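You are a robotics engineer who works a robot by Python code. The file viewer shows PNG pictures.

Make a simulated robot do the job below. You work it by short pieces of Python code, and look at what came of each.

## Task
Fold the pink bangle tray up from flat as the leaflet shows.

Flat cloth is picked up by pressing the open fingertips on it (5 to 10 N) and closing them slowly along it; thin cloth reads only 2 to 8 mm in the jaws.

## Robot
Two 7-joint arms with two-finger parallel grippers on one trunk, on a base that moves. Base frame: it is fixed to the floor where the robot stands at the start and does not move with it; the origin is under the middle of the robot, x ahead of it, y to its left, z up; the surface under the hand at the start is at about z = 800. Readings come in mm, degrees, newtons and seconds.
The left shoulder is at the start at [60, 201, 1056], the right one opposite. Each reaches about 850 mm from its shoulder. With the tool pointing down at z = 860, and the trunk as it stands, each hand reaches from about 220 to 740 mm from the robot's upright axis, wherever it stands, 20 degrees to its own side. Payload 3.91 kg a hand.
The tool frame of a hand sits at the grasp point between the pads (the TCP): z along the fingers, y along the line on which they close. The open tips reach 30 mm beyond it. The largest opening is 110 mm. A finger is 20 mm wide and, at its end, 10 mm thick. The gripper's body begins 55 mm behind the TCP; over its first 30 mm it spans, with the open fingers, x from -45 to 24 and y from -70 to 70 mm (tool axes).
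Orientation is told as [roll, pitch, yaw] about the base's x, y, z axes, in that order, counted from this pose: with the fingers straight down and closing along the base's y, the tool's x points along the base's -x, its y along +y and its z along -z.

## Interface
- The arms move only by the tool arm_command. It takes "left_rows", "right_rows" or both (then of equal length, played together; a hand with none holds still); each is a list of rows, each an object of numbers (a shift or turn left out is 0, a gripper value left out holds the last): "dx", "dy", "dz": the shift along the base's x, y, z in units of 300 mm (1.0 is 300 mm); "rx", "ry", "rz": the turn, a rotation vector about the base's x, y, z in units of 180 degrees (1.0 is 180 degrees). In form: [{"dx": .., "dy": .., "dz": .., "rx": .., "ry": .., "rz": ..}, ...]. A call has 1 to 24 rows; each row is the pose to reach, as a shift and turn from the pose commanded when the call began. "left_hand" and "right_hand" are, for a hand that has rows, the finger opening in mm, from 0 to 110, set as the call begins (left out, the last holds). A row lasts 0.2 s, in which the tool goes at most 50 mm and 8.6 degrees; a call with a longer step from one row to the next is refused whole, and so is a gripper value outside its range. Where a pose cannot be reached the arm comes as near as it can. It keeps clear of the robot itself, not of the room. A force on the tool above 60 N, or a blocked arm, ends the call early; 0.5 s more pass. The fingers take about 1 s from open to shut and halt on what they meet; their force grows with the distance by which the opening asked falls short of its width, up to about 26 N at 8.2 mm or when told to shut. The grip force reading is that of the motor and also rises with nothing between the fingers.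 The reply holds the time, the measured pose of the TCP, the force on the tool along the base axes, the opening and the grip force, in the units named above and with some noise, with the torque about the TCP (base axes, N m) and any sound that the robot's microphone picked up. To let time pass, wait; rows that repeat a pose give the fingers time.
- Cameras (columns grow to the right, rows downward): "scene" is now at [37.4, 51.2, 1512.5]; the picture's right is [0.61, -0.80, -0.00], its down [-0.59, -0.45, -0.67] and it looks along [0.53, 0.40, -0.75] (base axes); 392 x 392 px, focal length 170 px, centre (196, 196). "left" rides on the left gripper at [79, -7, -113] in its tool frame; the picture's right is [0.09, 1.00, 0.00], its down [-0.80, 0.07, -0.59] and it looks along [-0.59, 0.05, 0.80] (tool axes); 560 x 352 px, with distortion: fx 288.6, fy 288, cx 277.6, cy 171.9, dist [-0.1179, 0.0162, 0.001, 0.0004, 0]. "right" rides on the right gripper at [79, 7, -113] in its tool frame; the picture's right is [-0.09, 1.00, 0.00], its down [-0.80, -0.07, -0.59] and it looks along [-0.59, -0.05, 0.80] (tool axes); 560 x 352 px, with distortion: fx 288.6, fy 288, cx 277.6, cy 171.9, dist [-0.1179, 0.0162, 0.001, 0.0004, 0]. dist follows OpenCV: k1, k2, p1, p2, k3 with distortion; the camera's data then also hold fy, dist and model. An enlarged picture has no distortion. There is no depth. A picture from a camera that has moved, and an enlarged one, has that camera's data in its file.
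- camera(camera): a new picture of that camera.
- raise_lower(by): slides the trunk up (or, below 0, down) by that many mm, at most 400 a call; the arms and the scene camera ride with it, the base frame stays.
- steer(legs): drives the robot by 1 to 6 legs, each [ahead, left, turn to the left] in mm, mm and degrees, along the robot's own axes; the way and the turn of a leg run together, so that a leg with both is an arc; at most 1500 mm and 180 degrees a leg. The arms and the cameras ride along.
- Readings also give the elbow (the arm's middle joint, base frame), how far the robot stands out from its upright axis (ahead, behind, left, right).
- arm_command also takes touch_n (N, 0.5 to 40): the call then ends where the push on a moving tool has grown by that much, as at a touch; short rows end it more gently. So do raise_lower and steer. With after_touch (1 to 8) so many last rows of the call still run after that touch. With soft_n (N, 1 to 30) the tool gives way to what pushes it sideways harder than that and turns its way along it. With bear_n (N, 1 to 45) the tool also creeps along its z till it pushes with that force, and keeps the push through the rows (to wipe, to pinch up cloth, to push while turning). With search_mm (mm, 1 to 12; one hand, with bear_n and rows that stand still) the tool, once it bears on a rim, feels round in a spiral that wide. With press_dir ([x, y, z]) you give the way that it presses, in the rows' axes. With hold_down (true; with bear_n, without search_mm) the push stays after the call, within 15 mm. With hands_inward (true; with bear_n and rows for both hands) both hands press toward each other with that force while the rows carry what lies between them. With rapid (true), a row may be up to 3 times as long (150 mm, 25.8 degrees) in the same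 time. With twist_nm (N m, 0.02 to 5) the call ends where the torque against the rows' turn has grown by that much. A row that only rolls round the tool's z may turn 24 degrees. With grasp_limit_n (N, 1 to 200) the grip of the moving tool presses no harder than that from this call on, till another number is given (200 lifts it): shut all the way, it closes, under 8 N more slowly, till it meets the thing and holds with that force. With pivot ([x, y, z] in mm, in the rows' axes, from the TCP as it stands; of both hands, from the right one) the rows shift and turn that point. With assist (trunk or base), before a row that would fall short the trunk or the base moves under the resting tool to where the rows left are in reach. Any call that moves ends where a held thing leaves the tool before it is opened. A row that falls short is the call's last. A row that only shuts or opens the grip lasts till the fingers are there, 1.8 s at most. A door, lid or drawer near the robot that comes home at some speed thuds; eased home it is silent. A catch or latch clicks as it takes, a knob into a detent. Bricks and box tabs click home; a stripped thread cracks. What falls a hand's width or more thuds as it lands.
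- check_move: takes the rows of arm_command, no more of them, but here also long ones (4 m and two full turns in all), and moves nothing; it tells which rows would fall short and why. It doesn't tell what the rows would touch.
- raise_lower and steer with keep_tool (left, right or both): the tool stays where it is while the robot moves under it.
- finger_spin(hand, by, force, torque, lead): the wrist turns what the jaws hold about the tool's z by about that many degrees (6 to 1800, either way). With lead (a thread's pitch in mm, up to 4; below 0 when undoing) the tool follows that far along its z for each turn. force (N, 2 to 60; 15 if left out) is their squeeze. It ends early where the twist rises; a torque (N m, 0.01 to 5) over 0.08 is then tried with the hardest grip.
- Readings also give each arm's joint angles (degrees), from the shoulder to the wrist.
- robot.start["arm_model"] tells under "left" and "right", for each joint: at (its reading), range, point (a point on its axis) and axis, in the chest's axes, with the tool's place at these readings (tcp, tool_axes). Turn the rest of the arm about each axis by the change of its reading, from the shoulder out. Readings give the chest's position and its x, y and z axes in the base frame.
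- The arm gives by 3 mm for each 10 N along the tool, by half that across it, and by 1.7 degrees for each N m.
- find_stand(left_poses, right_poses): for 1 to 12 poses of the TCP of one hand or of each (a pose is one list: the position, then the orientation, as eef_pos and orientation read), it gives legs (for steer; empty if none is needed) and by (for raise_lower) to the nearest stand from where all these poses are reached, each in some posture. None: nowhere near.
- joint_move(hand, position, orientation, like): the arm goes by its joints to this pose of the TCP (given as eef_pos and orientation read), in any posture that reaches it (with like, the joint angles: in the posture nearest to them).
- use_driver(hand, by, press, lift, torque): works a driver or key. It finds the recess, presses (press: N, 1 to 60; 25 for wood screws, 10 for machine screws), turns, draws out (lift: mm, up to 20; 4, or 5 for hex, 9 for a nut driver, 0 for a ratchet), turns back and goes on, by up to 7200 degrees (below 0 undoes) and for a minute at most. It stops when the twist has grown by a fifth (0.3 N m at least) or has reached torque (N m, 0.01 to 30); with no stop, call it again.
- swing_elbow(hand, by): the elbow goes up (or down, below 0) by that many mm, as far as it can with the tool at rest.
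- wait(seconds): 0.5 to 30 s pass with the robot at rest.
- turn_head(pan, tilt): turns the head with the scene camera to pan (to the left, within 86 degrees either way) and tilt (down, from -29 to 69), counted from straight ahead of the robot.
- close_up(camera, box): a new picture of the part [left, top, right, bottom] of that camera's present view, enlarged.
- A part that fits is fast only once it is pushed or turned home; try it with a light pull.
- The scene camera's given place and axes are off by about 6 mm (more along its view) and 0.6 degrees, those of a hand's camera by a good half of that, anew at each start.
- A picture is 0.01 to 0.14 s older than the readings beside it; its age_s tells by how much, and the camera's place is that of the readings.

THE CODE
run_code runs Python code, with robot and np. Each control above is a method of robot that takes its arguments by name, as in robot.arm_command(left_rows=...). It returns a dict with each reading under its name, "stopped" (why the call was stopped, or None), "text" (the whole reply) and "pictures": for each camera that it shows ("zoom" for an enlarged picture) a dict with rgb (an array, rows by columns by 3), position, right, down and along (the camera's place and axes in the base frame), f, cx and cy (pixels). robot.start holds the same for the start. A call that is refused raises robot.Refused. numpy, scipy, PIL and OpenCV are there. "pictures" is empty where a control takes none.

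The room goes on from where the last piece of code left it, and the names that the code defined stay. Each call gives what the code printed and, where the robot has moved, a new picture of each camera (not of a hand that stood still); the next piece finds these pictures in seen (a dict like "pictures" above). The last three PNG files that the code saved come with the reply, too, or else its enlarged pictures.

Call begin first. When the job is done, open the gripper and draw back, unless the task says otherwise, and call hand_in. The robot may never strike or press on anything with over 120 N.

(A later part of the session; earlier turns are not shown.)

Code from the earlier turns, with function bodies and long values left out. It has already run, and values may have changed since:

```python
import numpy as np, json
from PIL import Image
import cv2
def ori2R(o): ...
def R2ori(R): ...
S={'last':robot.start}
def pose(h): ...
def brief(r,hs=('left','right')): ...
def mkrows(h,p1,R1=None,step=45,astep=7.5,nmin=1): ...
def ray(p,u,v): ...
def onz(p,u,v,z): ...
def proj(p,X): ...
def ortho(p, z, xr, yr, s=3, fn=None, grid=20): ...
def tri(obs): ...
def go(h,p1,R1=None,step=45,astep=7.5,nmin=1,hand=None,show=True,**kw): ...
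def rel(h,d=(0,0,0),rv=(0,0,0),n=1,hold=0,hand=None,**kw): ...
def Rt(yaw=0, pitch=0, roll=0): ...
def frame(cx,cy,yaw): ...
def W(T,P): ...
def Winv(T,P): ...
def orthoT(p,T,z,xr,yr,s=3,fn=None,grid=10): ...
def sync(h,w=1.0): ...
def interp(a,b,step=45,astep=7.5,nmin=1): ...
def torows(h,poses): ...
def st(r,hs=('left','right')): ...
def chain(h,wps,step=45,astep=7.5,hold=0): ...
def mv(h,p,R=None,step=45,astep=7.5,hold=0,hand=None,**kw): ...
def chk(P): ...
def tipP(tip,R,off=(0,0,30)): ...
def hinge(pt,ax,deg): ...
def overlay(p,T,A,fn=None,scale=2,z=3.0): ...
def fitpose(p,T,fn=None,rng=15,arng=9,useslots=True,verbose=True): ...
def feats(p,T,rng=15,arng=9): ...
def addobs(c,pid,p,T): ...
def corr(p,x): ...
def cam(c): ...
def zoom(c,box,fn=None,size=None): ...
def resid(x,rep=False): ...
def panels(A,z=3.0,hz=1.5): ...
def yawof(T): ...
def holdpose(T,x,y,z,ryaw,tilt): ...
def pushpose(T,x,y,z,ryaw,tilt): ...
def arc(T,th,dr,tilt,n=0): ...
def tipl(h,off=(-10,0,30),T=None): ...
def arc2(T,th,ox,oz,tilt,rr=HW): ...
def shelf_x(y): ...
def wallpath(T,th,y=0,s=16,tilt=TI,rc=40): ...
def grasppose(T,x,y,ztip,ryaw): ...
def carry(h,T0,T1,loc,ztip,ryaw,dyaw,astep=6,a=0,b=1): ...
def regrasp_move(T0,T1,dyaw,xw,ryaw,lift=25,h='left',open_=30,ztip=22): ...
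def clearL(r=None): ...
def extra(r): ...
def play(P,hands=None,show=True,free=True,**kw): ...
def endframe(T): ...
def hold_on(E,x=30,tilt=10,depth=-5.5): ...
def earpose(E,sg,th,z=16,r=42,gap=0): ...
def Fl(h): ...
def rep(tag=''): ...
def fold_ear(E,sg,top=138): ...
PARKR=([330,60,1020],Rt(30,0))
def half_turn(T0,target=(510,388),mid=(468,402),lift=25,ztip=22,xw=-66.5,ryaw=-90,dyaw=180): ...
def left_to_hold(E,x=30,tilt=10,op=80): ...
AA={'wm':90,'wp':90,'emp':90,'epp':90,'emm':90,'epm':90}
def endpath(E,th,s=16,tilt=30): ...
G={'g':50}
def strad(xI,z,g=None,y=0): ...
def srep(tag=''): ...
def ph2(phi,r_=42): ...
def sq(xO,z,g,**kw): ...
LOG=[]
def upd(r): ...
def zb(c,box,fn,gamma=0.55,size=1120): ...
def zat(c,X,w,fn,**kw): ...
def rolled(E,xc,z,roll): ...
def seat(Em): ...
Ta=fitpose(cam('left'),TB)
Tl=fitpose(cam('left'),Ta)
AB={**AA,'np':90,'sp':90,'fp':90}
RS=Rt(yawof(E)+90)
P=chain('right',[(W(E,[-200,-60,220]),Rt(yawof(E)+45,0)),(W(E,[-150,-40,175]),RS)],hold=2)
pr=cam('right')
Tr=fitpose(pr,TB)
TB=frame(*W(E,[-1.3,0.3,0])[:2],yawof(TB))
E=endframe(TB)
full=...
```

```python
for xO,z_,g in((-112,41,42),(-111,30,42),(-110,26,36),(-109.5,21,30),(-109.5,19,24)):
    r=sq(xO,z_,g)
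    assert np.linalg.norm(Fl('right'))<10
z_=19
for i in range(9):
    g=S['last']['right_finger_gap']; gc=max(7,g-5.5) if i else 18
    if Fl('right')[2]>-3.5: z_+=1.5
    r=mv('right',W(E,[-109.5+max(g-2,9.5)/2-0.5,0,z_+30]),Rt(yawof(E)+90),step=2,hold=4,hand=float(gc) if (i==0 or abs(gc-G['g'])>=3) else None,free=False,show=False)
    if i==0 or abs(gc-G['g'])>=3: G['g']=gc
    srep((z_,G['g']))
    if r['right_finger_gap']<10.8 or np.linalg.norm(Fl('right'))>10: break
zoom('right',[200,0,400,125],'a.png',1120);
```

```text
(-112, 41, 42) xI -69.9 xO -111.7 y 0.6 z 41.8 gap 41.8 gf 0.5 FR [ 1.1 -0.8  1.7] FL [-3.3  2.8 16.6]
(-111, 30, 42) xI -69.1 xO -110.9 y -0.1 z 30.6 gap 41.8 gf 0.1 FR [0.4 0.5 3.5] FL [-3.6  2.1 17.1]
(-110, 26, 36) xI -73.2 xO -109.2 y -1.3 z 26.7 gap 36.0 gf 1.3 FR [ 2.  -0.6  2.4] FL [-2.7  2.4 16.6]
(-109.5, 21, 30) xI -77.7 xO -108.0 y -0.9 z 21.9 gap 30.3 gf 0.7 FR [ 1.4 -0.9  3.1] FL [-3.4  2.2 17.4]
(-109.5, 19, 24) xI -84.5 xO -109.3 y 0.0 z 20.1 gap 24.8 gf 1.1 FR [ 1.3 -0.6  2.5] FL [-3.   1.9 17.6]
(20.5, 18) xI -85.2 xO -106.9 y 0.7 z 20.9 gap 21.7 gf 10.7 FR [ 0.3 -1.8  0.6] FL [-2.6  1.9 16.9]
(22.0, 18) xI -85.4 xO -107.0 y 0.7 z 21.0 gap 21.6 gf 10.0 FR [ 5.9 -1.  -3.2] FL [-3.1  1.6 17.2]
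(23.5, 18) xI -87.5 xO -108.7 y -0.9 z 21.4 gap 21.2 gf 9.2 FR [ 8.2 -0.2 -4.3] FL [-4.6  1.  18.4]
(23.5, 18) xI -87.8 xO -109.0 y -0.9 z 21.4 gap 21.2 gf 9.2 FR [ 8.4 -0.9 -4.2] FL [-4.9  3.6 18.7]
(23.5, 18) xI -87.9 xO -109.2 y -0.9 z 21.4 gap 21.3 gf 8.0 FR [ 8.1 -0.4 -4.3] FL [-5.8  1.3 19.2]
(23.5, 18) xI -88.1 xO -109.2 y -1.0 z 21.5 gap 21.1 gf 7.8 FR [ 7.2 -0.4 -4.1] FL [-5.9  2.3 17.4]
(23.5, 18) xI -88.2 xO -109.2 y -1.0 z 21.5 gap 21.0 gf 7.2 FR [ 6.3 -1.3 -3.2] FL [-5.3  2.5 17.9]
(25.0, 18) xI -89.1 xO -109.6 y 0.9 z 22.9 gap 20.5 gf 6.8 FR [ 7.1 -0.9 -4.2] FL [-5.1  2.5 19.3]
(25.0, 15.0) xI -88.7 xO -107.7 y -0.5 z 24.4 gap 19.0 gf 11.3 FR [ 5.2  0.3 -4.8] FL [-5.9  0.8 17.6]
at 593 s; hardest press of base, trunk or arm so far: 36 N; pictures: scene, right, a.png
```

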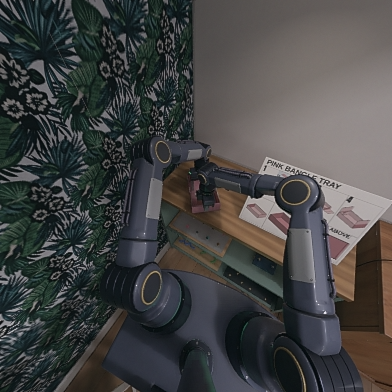

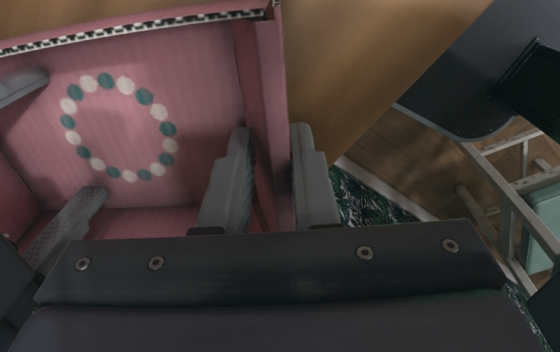

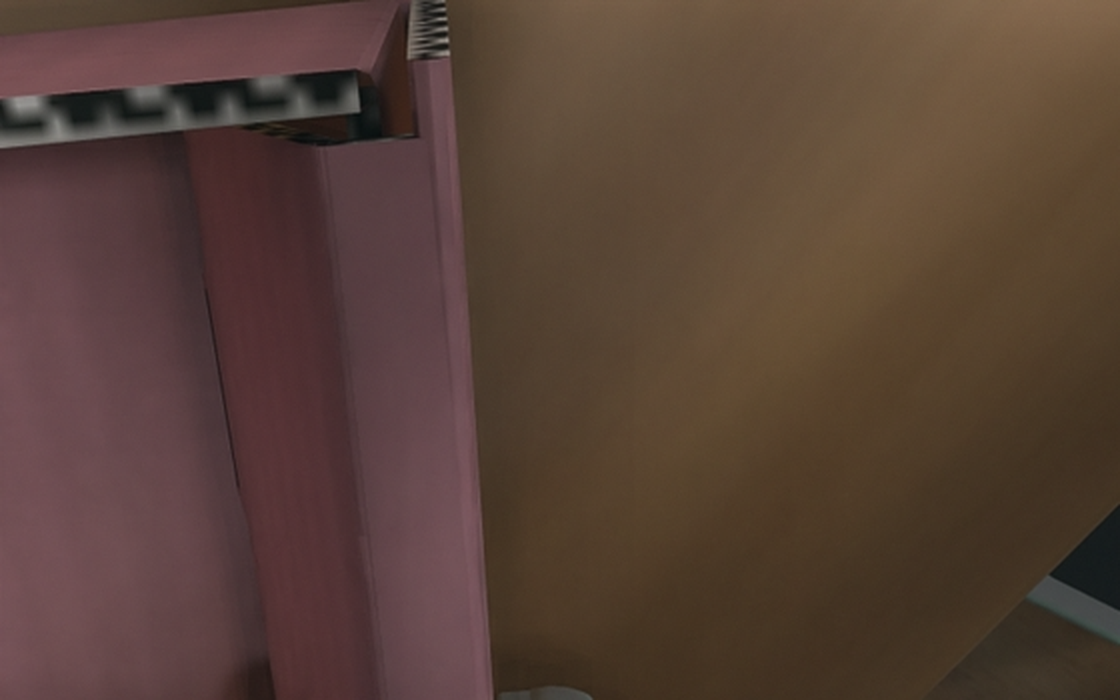

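```python
G['g']=7
r=mv('right',W(E,[-109+8,0,24.5+30]),Rt(yawof(E)+90),step=2,hold=4,hand=7,free=False,show=False); srep()
z_=24.5
for i in range(6):
    g=S['last']['right_finger_gap']
    if Fl('right')[2]>-4 and g>10.8: z_+=1.5
    r=mv('right',W(E,[-109+g/2-0.3,0,z_+30]),Rt(yawof(E)+90),step=2,hold=3,free=False,show=False); srep(z_)
    if g<10.8 or np.linalg.norm(Fl('right'))>12: break
zoom('right',[200,0,400,125],'a.png',1120);
```

```text
xI -90.1 xO -106.9 y -0.5 z 24.9 gap 16.8 gf 24.3 FR [ 0.6 -1.9  0.2] FL [-3.2  1.7 16.9]
26.0 xI -91.9 xO -107.5 y 0.2 z 25.5 gap 15.6 gf 20.7 FR [ 2.  -1.4 -3. ] FL [-3.5  1.  17.5]
27.5 xI -94.8 xO -106.9 y 0.7 z 26.1 gap 12.1 gf 24.4 FR [-2.1 -1.2 -2.9] FL [-3.   2.4 16.4]
29.0 xI -94.9 xO -106.3 y -0.6 z 27.5 gap 11.4 gf 12.7 FR [ 2.1 -1.2 -4.4] FL [-3.   0.9 19.2]
29.0 xI -95.6 xO -106.2 y -0.6 z 27.6 gap 10.6 gf 11.4 FR [ 2.4 -0.9 -4.4] FL [-2.6  0.9 17.7]
29.0 xI -95.6 xO -106.2 y -0.6 z 27.6 gap 10.6 gf 11.0 FR [ 3.4 -0.3 -4.8] FL [-4.   2.2 17.5]
at 600 s; hardest press of base, trunk or arm so far: 36 N; pictures: scene, right, a.png
```

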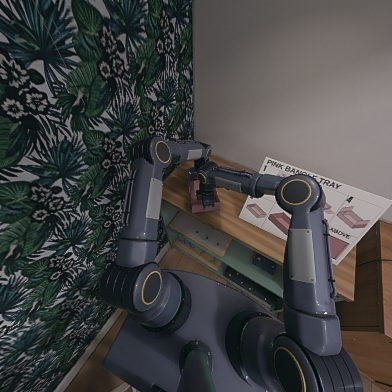

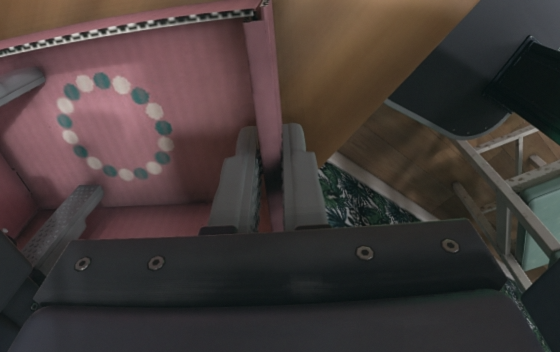

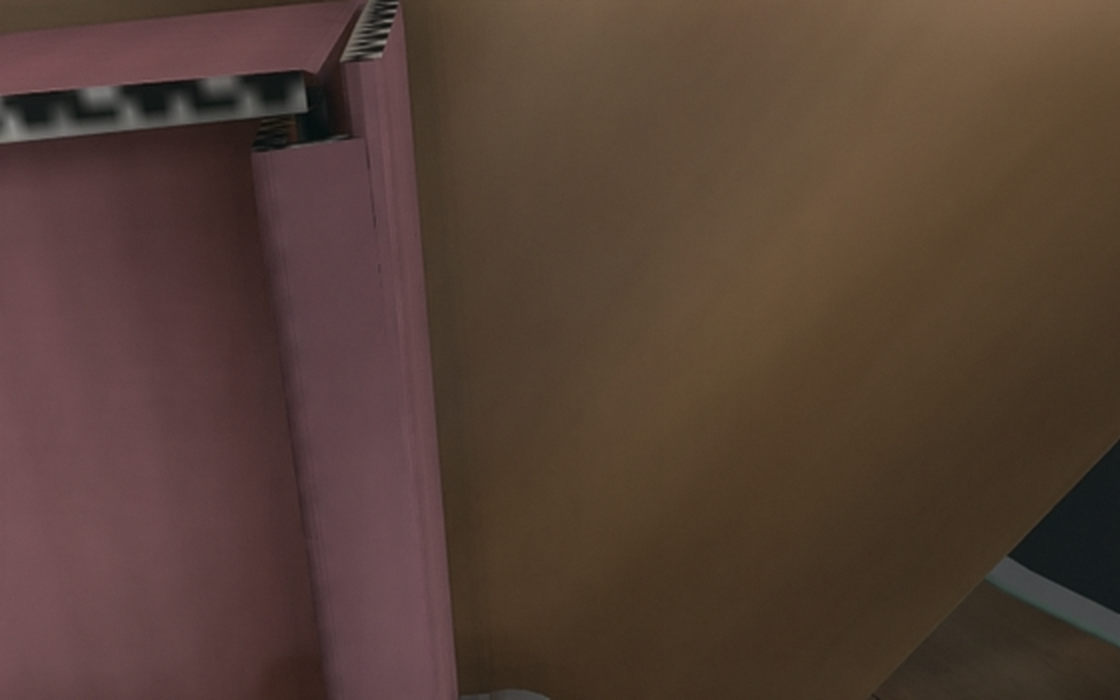

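```python
r=mv('right',W(E,[-102.5,0,28+30]),Rt(yawof(E)+90),step=2,hold=4,hand=3,free=False,show=False); srep(28)
for z_ in (26.5,25,23.5,22,20.5):
    r=mv('right',W(E,[-102.5,0,z_+30]),Rt(yawof(E)+90),step=2,hold=3,free=False,show=False); srep(z_)
    if Fl('right')[2]>1.5: break
p,R=pose('right'); t=Winv(E,p+R@[0,0,30]); xc=t[0]; zc=t[2]; print(xc,zc)
for g in (13,18,24):
    G['g']=g
    r=mv('right',W(E,[xc,0,zc+30]),Rt(yawof(E)+90),step=2,hold=4,hand=g,free=False,show=False); srep(g)
zoom('right',[200,0,400,125],'a.png',1120);
```

```text
28 xI -96.7 xO -105.4 y -0.7 z 27.0 gap 8.7 gf 15.8 FR [-2.1 -0.8 -4.2] FL [-2.7  1.  16.8]
26.5 xI -96.7 xO -105.4 y -0.7 z 26.6 gap 8.7 gf 15.7 FR [-3.3 -0.5 -1.8] FL [-1.   1.6 16.4]
25 xI -96.7 xO -105.4 y -0.6 z 26.6 gap 8.7 gf 16.4 FR [-3.5 -1.1  0.9] FL [-1.2  2.6 16.8]
23.5 xI -96.6 xO -105.3 y -0.7 z 26.6 gap 8.7 gf 15.2 FR [-4.  -1.8  3.8] FL [-1.6  1.4 16.3]
-100.930530282624 26.600182770266315
13 xI -93.9 xO -107.1 y 0.4 z 25.3 gap 13.2 gf 0.5 FR [-2.5 -0.2  0.9] FL [-1.4  1.6 15.8]
18 xI -91.1 xO -108.9 y -0.5 z 27.0 gap 17.8 gf 0.0 FR [-0.6  0.9 -0.6] FL [-1.3  1.5 17. ]
24 xI -88.5 xO -112.4 y 0.1 z 26.2 gap 23.9 gf 0.1 FR [-0.8  0.2 -0.1] FL [-2.4  1.9 16.9]
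at 608 s; hardest press of base, trunk or arm so far: 36 N; pictures: scene, right, a.png
```

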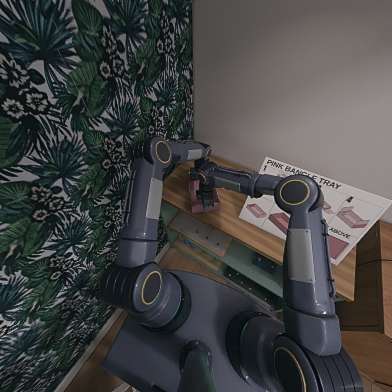

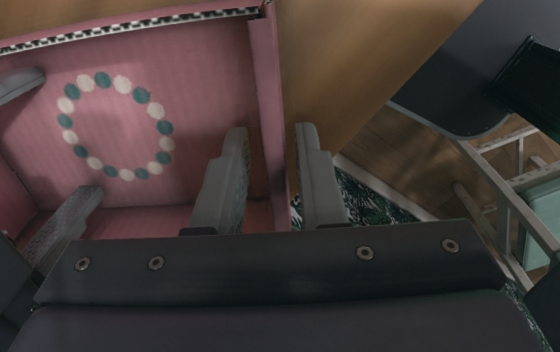

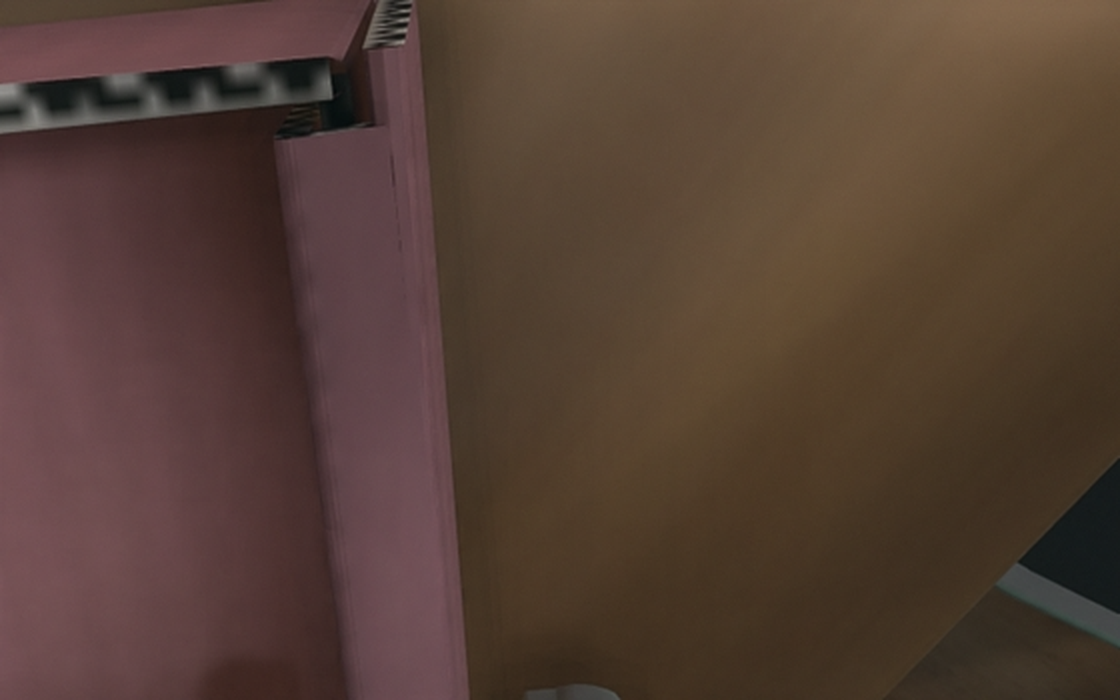

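```python
r=mv('left',*holdpose(E,48,0,20,-180,5),step=6,show=False)
r=mv('left',*holdpose(E,50,0,75,-180,15),step=20,hold=2); robot.wait(seconds=0.5)
Tl=fitpose(cam('left'),TB); El=endframe(Tl); print(Winv(E,Tl[:3,3]))
zat('left',W(El,[-100,0,10]),140,'a.png')
xc=-103.3
print(chk({'right':[rolled(E,xc,13,5)]}))
r=mv('right',*rolled(E,xc,13,5),step=4,astep=1.5,hold=2,show=False); srep()
for g,z_ in ((18,13),(14,12),(10.5,11),(7,10.5)):
    r=mv('right',*rolled(E,xc,z_,5),step=2,hold=4,hand=g,free=False,show=False); srep((g,z_))
zat('left',W(El,[-100,0,10]),140,'b.png');
```

```text
L [547.2, 420.2, 905.6] [0.1, -15.0, -134.3] F [0.1, 0.3, -0.1] T [0.0, 0.01, 0.0] gap 79.5 err [-0.  -0.4 -0.7] elb [ 285.  416. 1194.]
  clear 130
fit [516.4 388.7] -44.47 n 15 slots 0 res 0.32 scale 0.9984 flip 0
[ 3.601 -0.439  0.   ]
every row is in reach
 xI -90.5 xO -114.4 y 1.4 z 12.5 gap 23.9 gf 0.0 FR [ 0.5  0.3 -0.9] FL [-0.1  0.2 -1. ]
(18, 13) xI -93.4 xO -111.5 y -0.9 z 14.1 gap 18.1 gf 0.1 FR [-0.3  1.2 -0.3] FL [-0.1  0.4  0.2]
(14, 12) xI -95.4 xO -109.5 y 0.3 z 11.0 gap 14.1 gf 0.2 FR [-0.2 -0.6 -0.4] FL [ 0.5 -0.4  0.4]
(10.5, 11) xI -96.5 xO -108.4 y -0.9 z 9.5 gap 11.9 gf 4.5 FR [0.9 0.8 0.5] FL [-0.1  0.   0.2]
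(7, 10.5) xI -96.9 xO -107.4 y -0.4 z 11.0 gap 10.5 gf 12.7 FR [ 0.6 -0.4  1.9] FL [-0.3  0.5 -0.4]
at 618 s; hardest press of base, trunk or arm so far: 36 N; pictures: scene, right, left, a.png, b.png
```

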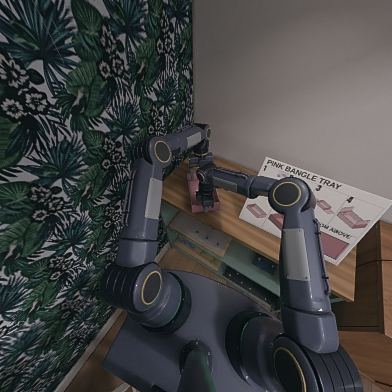

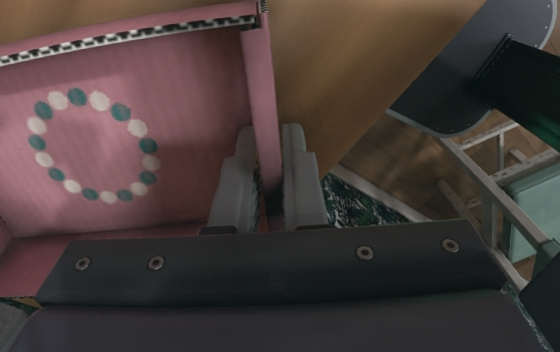

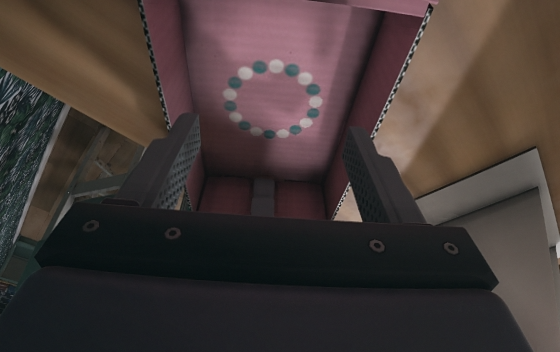

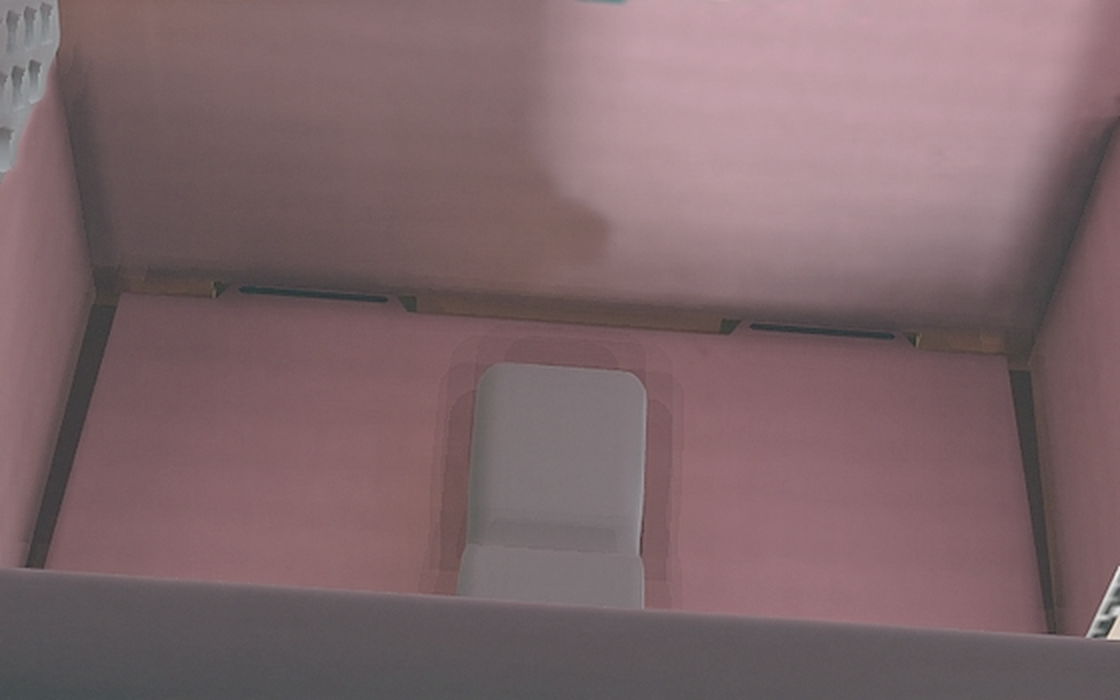

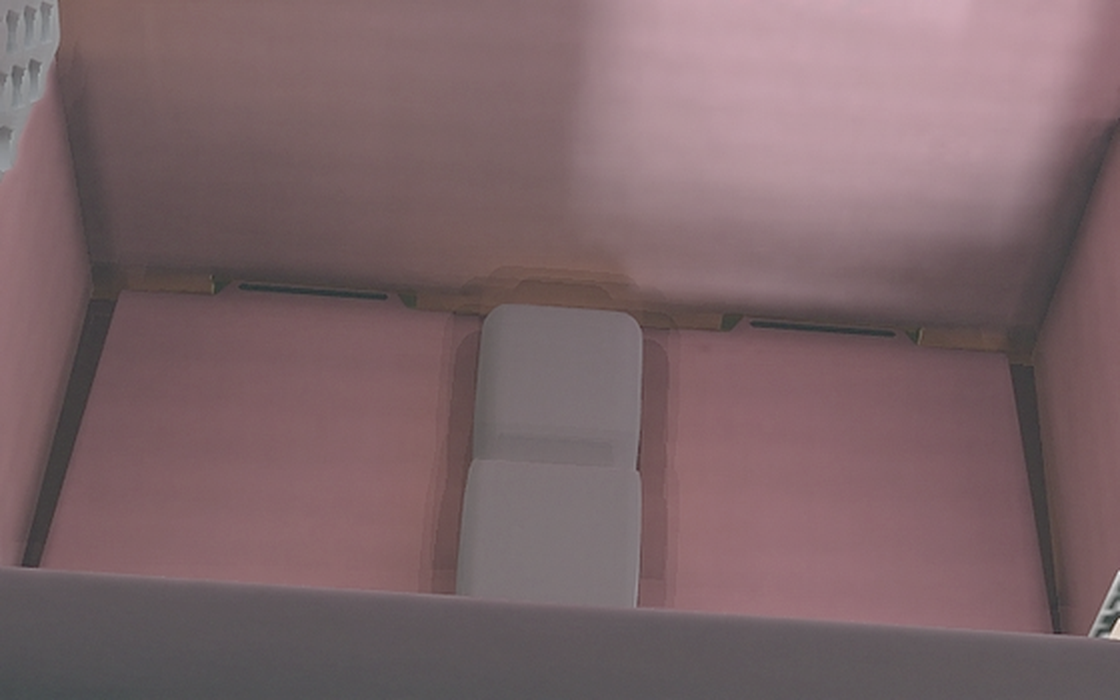

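```python
zat('left',W(El,[-100,35,4]),60,'a.png')
for g,z_ in ((None,9),(None,7.5)):
    r=mv('right',*rolled(E,xc,z_,5),step=2,hold=4,hand=g,free=False,show=False); srep((g,z_))
heard=lambda n: any('heard' in t for t in LOG[-n:])
if not heard(2):
    r=mv('right',*rolled(E,xc,10.5,5),step=2,hold=2,free=False,show=False)
    r=mv('right',*rolled(E,xc,16,5),step=3,hold=4,hand=16,free=False,show=False); srep('up')
    r=mv('right',*rolled(E,xc,16,5),step=3,hold=4,hand=10.2,free=False,show=False); srep('light')
    for z_ in (14,12,10,8):
        r=mv('right',*rolled(E,xc,z_,5),step=1,hold=3,free=False,show=False); srep(z_)
        if heard(1) or Fl('right')[2]>10: break
zat('left',W(El,[-100,35,4]),60,'b.png');
```

```text
(None, 9) xI -96.8 xO -107.6 y -0.4 z 10.6 gap 10.8 gf 12.9 FR [-0.8 -0.1  4.3] FL [ 0.5 -0.4 -1. ]
(None, 7.5) xI -96.7 xO -107.5 y -0.4 z 10.6 gap 10.8 gf 12.7 FR [-2.   0.3  9.1] FL [ 0.2  0.2 -0.8]
up xI -95.0 xO -110.9 y -0.2 z 16.0 gap 15.9 gf 0.1 FR [ 0.1 -0.  -0.6] FL [-0.3  0.5 -0.1]
light xI -96.8 xO -108.6 y 0.3 z 17.2 gap 11.8 gf 4.8 FR [0.4 0.7 0.9] FL [ 0.6 -1.  -0.1]
14 xI -96.5 xO -108.4 y -0.1 z 16.9 gap 11.9 gf 5.0 FR [-1.5  0.7  3.5] FL [ 0.6  0.3 -0.5]
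12 xI -96.3 xO -108.0 y -0.9 z 15.8 gap 11.7 gf 4.9 FR [-2.8 -1.5  6. ] FL [-0.4  0.3  0. ]
>> ['heard: click, click']
10 xI -95.9 xO -107.6 y -0.6 z 13.1 gap 11.7 gf 5.2 FR [-1.8 -0.9  6.7] FL [0.4 0.1 0.4]
at 628 s; hardest press of base, trunk or arm so far: 36 N; pictures: scene, a.png, b.png
```

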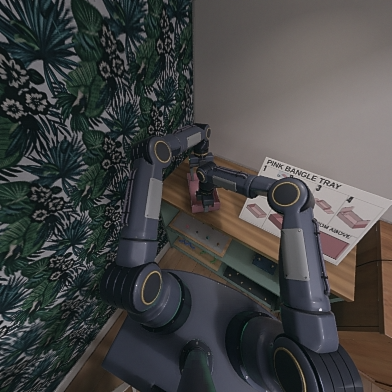

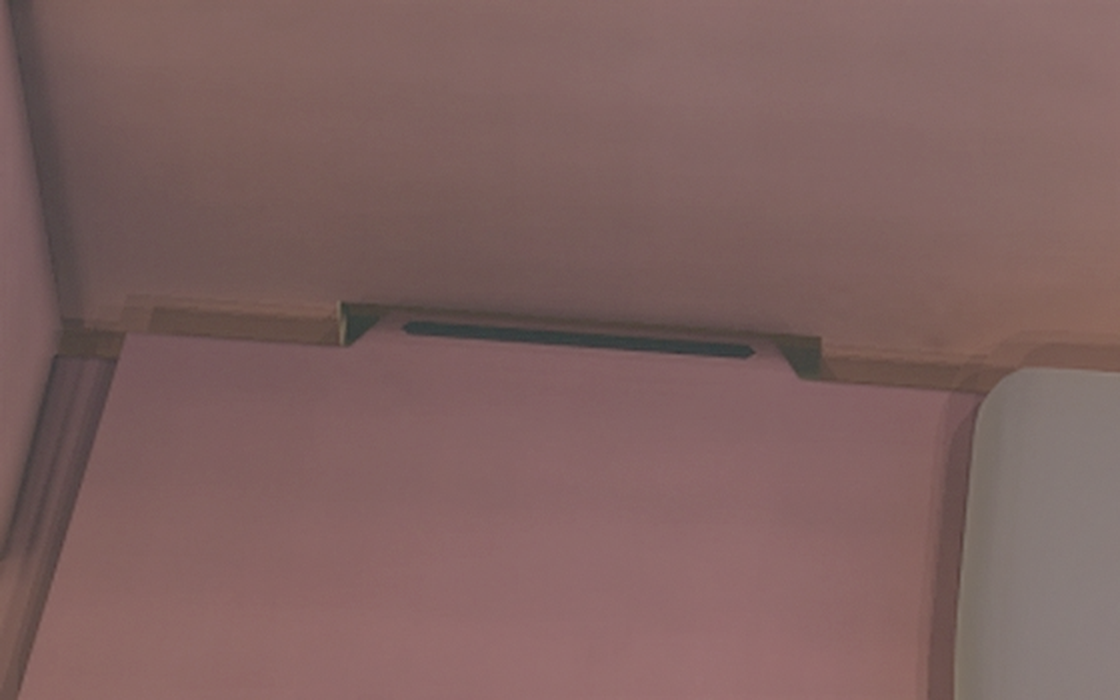

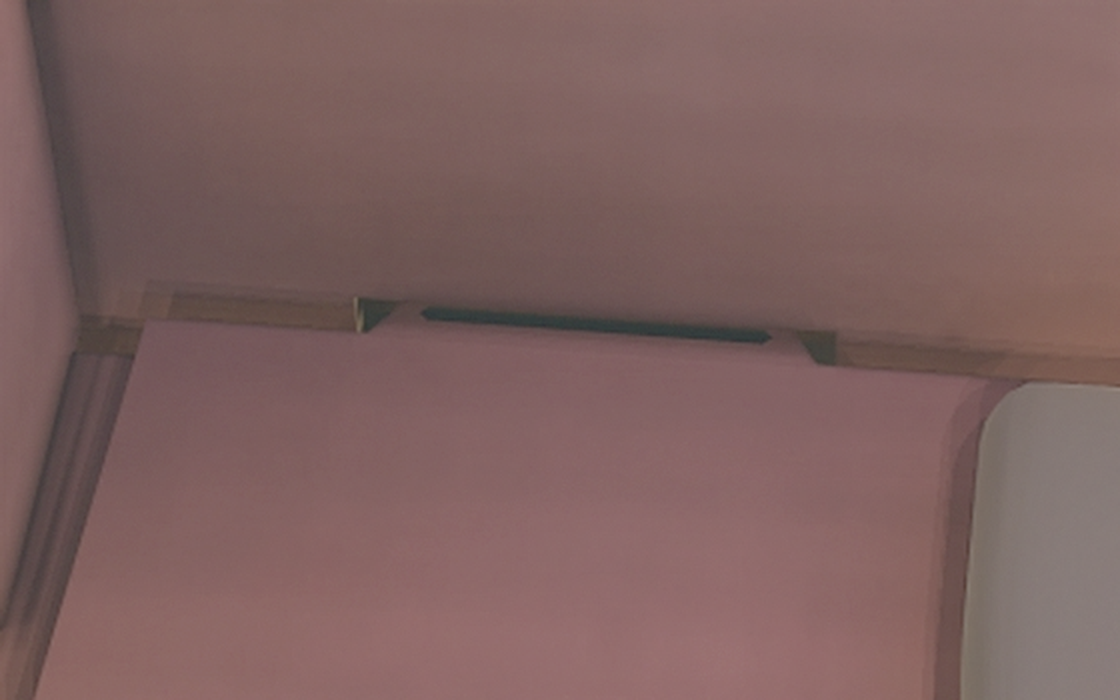

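```python
r=mv('right',*rolled(E,xc,13,5),step=2,hold=2,free=False,show=False); srep()
for g in (15,26):
    r=mv('right',*rolled(E,xc,13,5),step=2,hold=4,hand=g,free=False,show=False); srep(g)
r=play({'right':chain('right',[rolled(E,xc+4.5,65,5),rolled(E,-100,110,0)],step=15)},show=False)
r=play({'right':chain('right',[(W(E,[-190,-70,210]),Rt(95)),PARKR])},{'right':110})
Tl=fitpose(cam('left'),Tl); El=endframe(Tl)
zat('left',W(El,[-100,0,10]),140,'c.png')
r=mv('left',*holdpose(El,-92,0,70,-180,15),step=25,hand=80,hold=3); robot.wait(seconds=0.5)
zat('left',W(El,[-100,35,4]),70,'a.png'); zat('left',W(El,[-100,-35,4]),70,'b.png');
```

```text
xI -96.3 xO -108.0 y -1.0 z 13.5 gap 11.7 gf 4.6 FR [ 0.5 -0.8  2.2] FL [1.2 0.2 0.8]
15 xI -95.8 xO -110.5 y -0.6 z 14.1 gap 14.7 gf 0.0 FR [ 0.3  0.6 -0.4] FL [0.9 0.8 0.8]
26 xI -89.4 xO -115.3 y -0.0 z 12.6 gap 25.9 gf 0.0 FR [-0.6 -0.9 -0.8] FL [-0.6 -0.8 -0.1]
R [334.0, 59.4, 1021.0] [0.0, 0.1, 30.1] F [0.8, 0.0, -1.5] T [0.01, -0.02, 0.02] gap 109.4 err [ 3.  -0.5  0.8] elb [ 241. -202. 1371.]
fit [516.5 388.6] -44.37 n 17 slots 0 res 0.31 scale 1.0012 flip 0
L [450.5, 322.4, 901.0] [0.0, -14.9, -134.3] F [0.4, -0.1, -1.0] T [0.01, -0.01, 0.02] gap 79.5 err [-0.3  0.7 -0.4] elb [ 230.  399. 1275.]
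  clear 141
at 639 s; hardest press of base, trunk or arm so far: 36 N; pictures: scene, right, left, c.png, a.png, b.png
```

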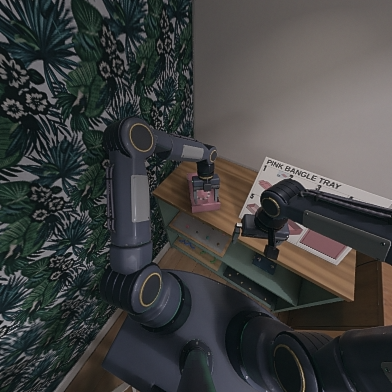

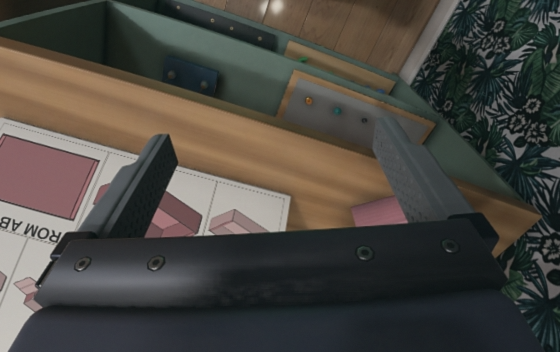

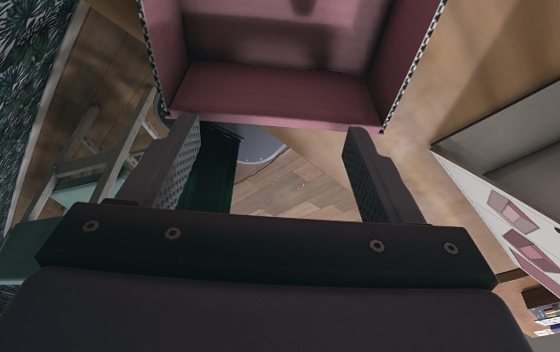

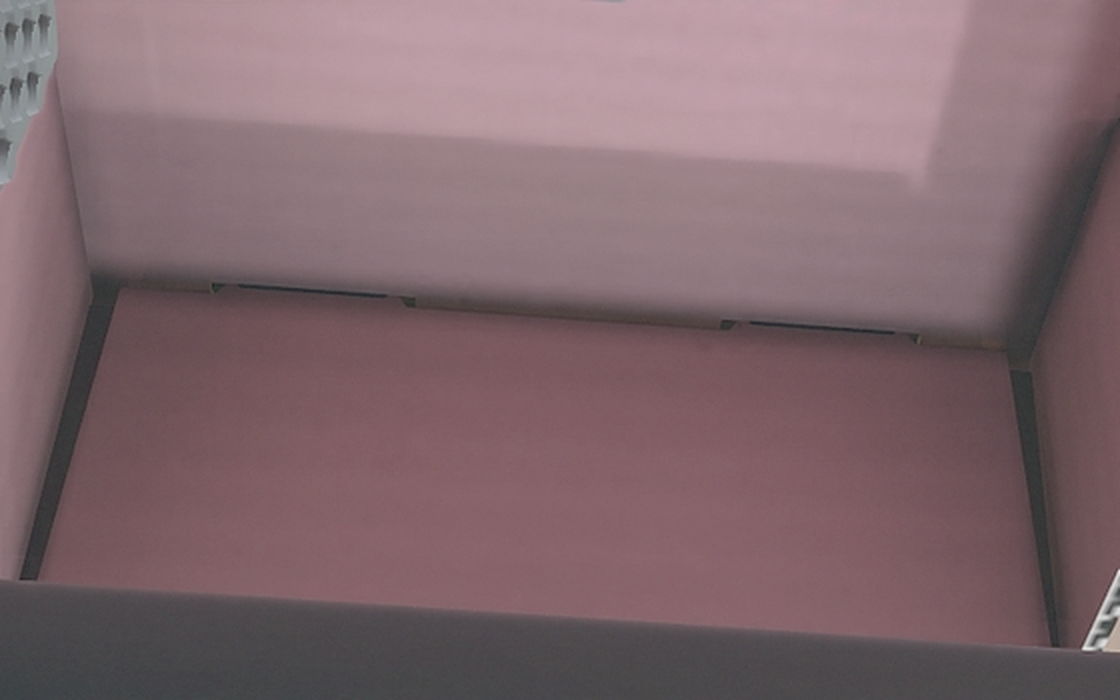

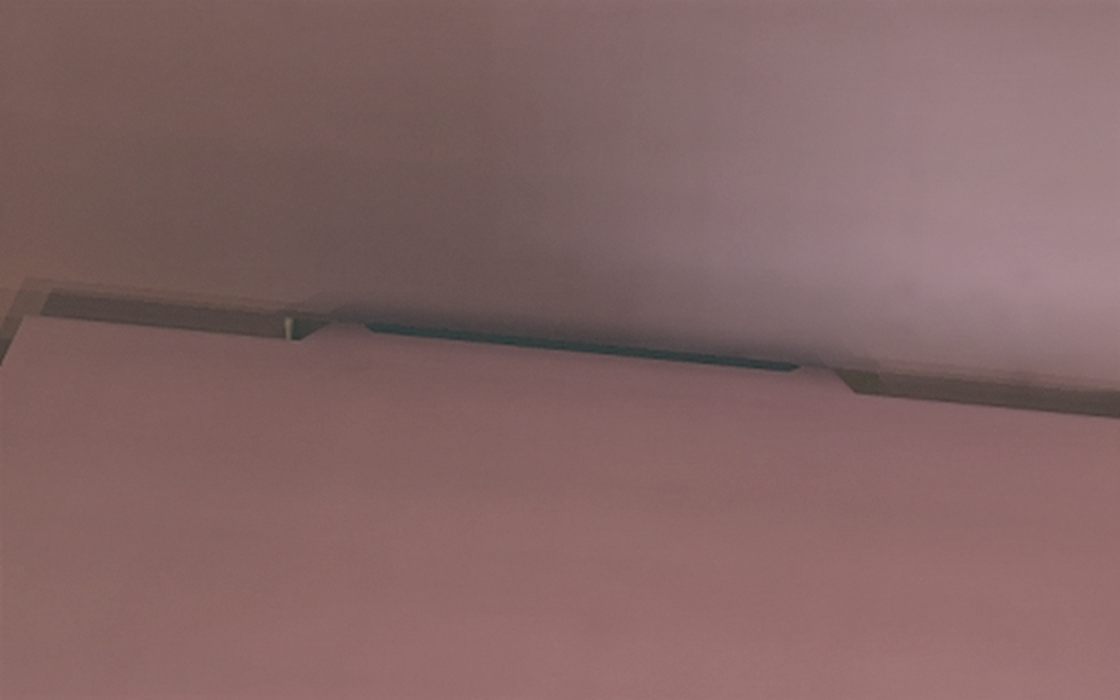

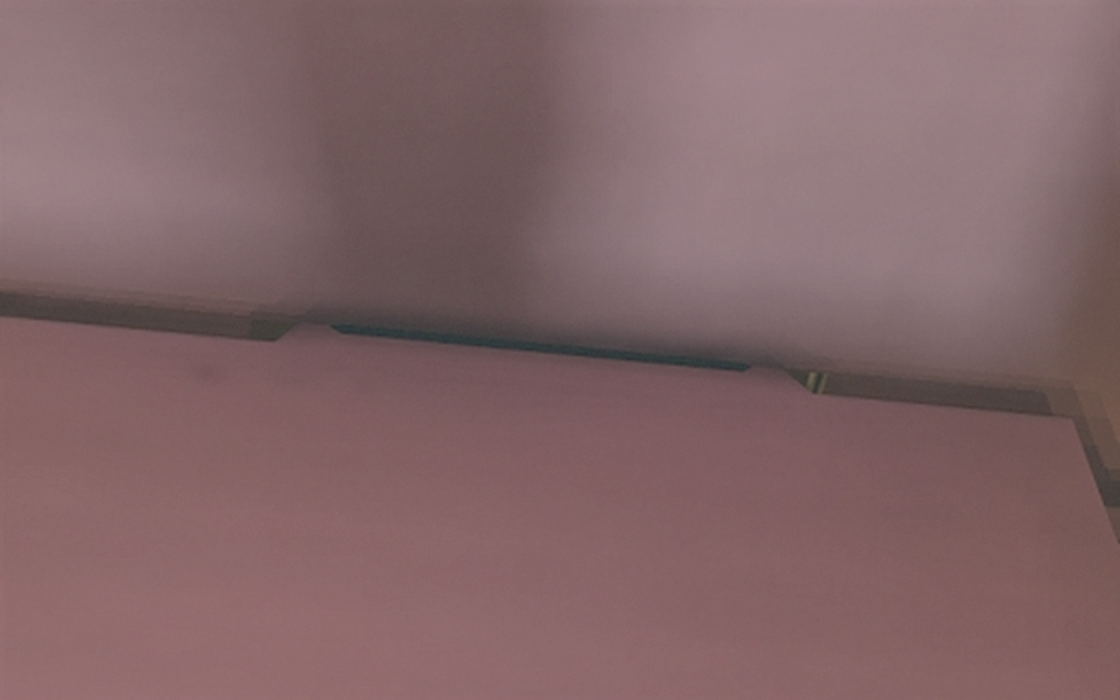

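```python
r=mv('left',*holdpose(El,-92,0,68,-180,15),hand=60,hold=3,show=False)
seat(El)
```

```text
58 [-91.6  -0.1  57.4] [-0.1 -0.4 -0.6]
55 [-92.9  -0.7  54.6] [-0.9 -0.8 -0.2]
>> ['heard: click, click']
53.5 [-92.5  -0.3  55.2] [-0.4 -1.9  2.8]
52 [-92.4  -0.3  55. ] [-0.1  0.9  4.7]
50.5 [-92.2  -0.3  54.7] [-0.6  0.6 10. ]
L [449.9, 320.6, 901.6] [0.2, -15.0, -134.3] F [0.6, -0.3, -0.2] T [-0.02, -0.04, 0.0] gap 60.0 err [-0.7 -0.7  0. ] elb [ 231.  400. 1278.]
  clear 140
at 648 s; hardest press of base, trunk or arm so far: 36 N; pictures: scene, left, a.png, b.png, c.png
```

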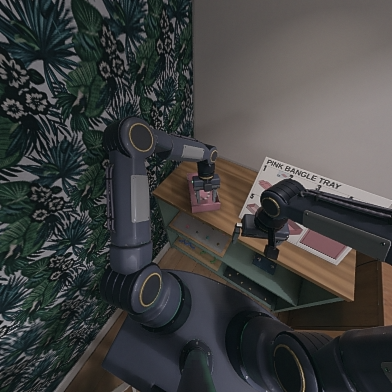

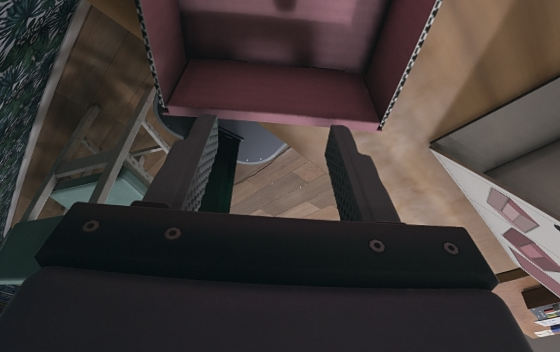

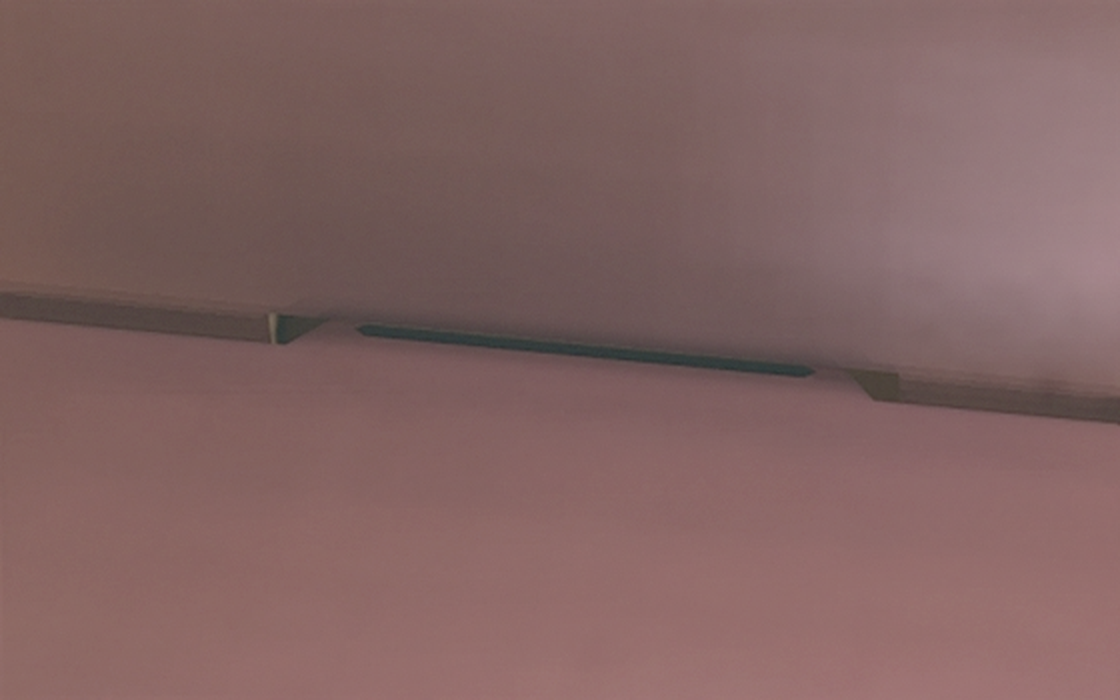

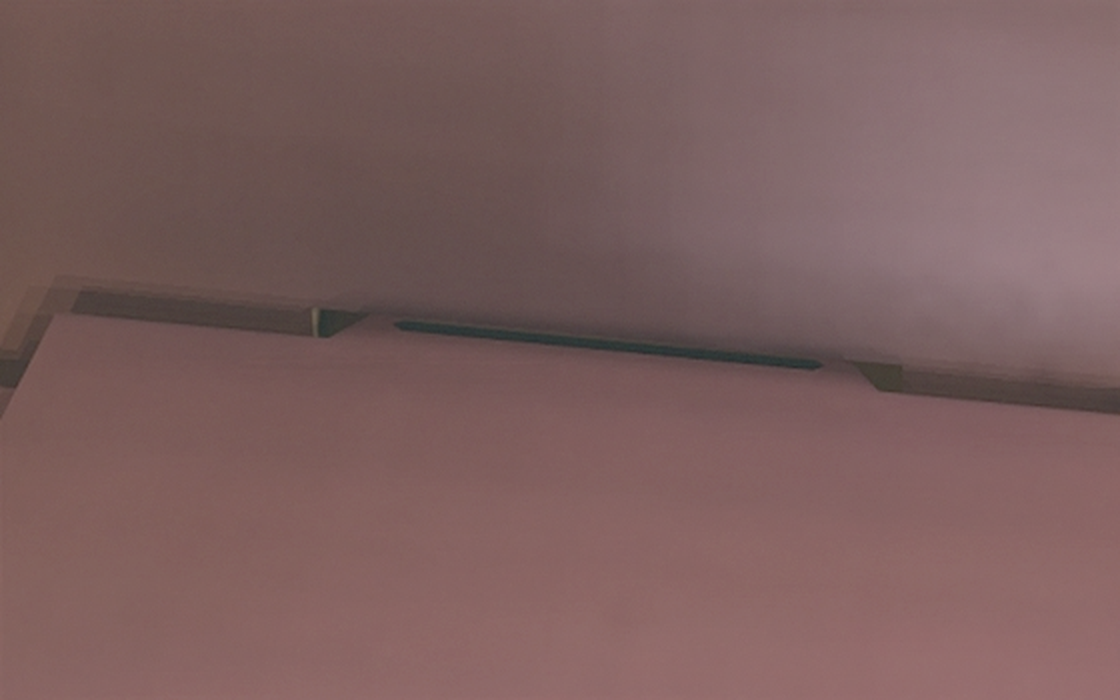

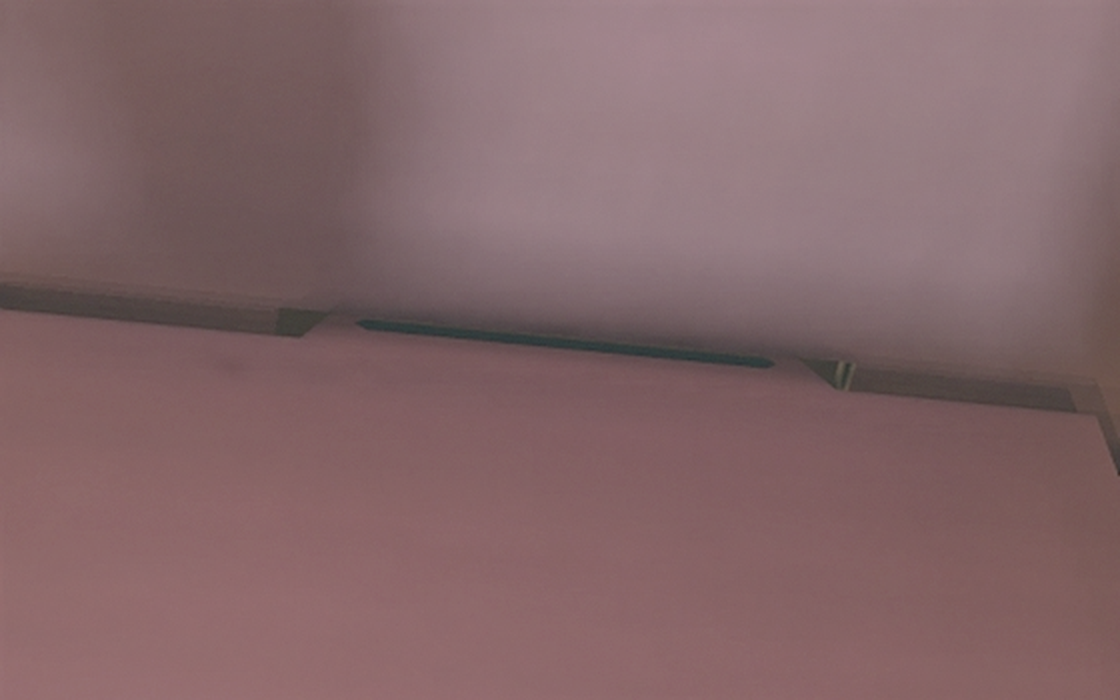

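```python
def campose(h,Xc,yaw,tilt):
    R=Rt(yaw,-tilt); off=np.array([79,-7 if h=='left' else 7,-113.]); return (np.array(Xc)-R@off,R)
def strip(h,Ef,fn=None,ys=(35,-35)):
    ims=[]
    for y in ys:
        p0=cam(h); X=W(Ef,[-99,y,3]); uv=proj(p0,X)[0]; w=93
        p=zoom(h,[uv[0]-w/2,uv[1]-29,uv[0]+w/2,uv[1]+29])
        d=np.array(p['position'])-X; dl=d@Ef[:3,:3]; ang=np.degrees(np.arctan2(dl[0],dl[2]))
        # resample on the plane through the lip that faces the camera
        up=np.array([-np.cos(np.radians(ang)),0,np.sin(np.radians(ang))]); s=25
        A,B=np.meshgrid(np.arange(5,-5,-1/s),np.arange(-22,22,1/s),indexing='ij')
        Pts=W(Ef,np.array([-99,y,3])+A.ravel()[:,None]*up+B.ravel()[:,None]*np.array([0,1,0]))
        q=proj(p,Pts).astype(np.float32)
        im=cv2.remap(np.ascontiguousarray(p['rgb']),q[:,0].reshape(A.shape),q[:,1].reshape(A.shape),cv2.INTER_CUBIC)
        im=np.clip(255*(im/np.percentile(im,99.5))**0.7,0,255).astype(np.uint8)
        for k in range(11): cv2.line(im,(0,k*s),(25,k*s),(255,255,0),1)
        cv2.putText(im,'y=%d view %.0f deg, ticks 1 mm'%(y,ang),(40,20),0,0.6,(255,255,255),1); ims.append(im)
    im=np.concatenate(ims)
    if fn: Image.fromarray(im).save(fn)
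    return im
y0=yawof(El)
r=mv('left',*campose('left',W(El,[-75,0,225]),y0-180,-12),step=20,hand=110,hold=3); robot.wait(seconds=0.5)
i1=strip('left',El)
P=chain('left',[campose('left',W(El,[40,0,240]),y0-180,10),campose('left',W(El,[150,0,175]),y0-180,25)],step=25,hold=3); print(chk({'left':P}))
r=play({'left':P}); robot.wait(seconds=0.5)
i2=strip('left',El); Image.fromarray(np.concatenate([i1,i2])).save('a.png')
E1=frame(*El[:2,3],y0+180)
P=chain('left',[(W(El,[0,0,170]),Rt(y0-180)),(W(El,[0,-20,170]),Rt(y0-90)),campose('left',W(E1,[150,0,175]),y0,25)],step=25,hold=3)
r=play({'left':P}); robot.wait(seconds=0.5)
i4=strip('left',E1)
P=chain('left',[campose('left',W(E1,[40,0,240]),y0,10),campose('left',W(E1,[-75,0,225]),y0,-8)],step=25,hold=3); print(chk({'left':P}))
Image.fromarray(i4).save('b.png')
```

```text
L [431.3, 291.5, 898.4] [0.1, 11.8, -134.2] F [-0.1, 0.9, -0.4] T [0.02, 0.0, 0.0] gap 110.0 err [-0.1 -0.1  0.3] elb [ 202.  335. 1328.]
  clear 202
every row is in reach
L [544.5, 406.0, 907.0] [-0.1, -25.2, -134.4] F [-0.2, 0.4, 0.5] T [0.01, 0.02, 0.0] gap 110.0 err [1.2 0.3 0.8] elb [ 305.  405. 1161.]
  clear 143
L [490.0, 371.8, 905.2] [0.1, -24.7, 45.6] F [-0.2, -0.2, -0.4] T [-0.02, 0.03, -0.02] gap 110.0 err [-0.1  0.2 -0.6] elb [ 236.  214. 1315.]
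  clear 326
left hand would fall short: row 8, 9, 10, 11 (row 8: joint 4 at its end (1 is at the shoulder); short by 5.0 mm and 1.0 degrees; no clear posture reaches the last pose from here; it does with the base 100.0 mm ahead and 0.0 to the left; it does with the tool turned by [21.0, -21.0, 0.0] degrees about the base axes; with assist the robot looks for a place from which the rows are in reach)
at 661 s; hardest press of base, trunk or arm so far: 36 N; pictures: scene, left, a.png, b.png
```

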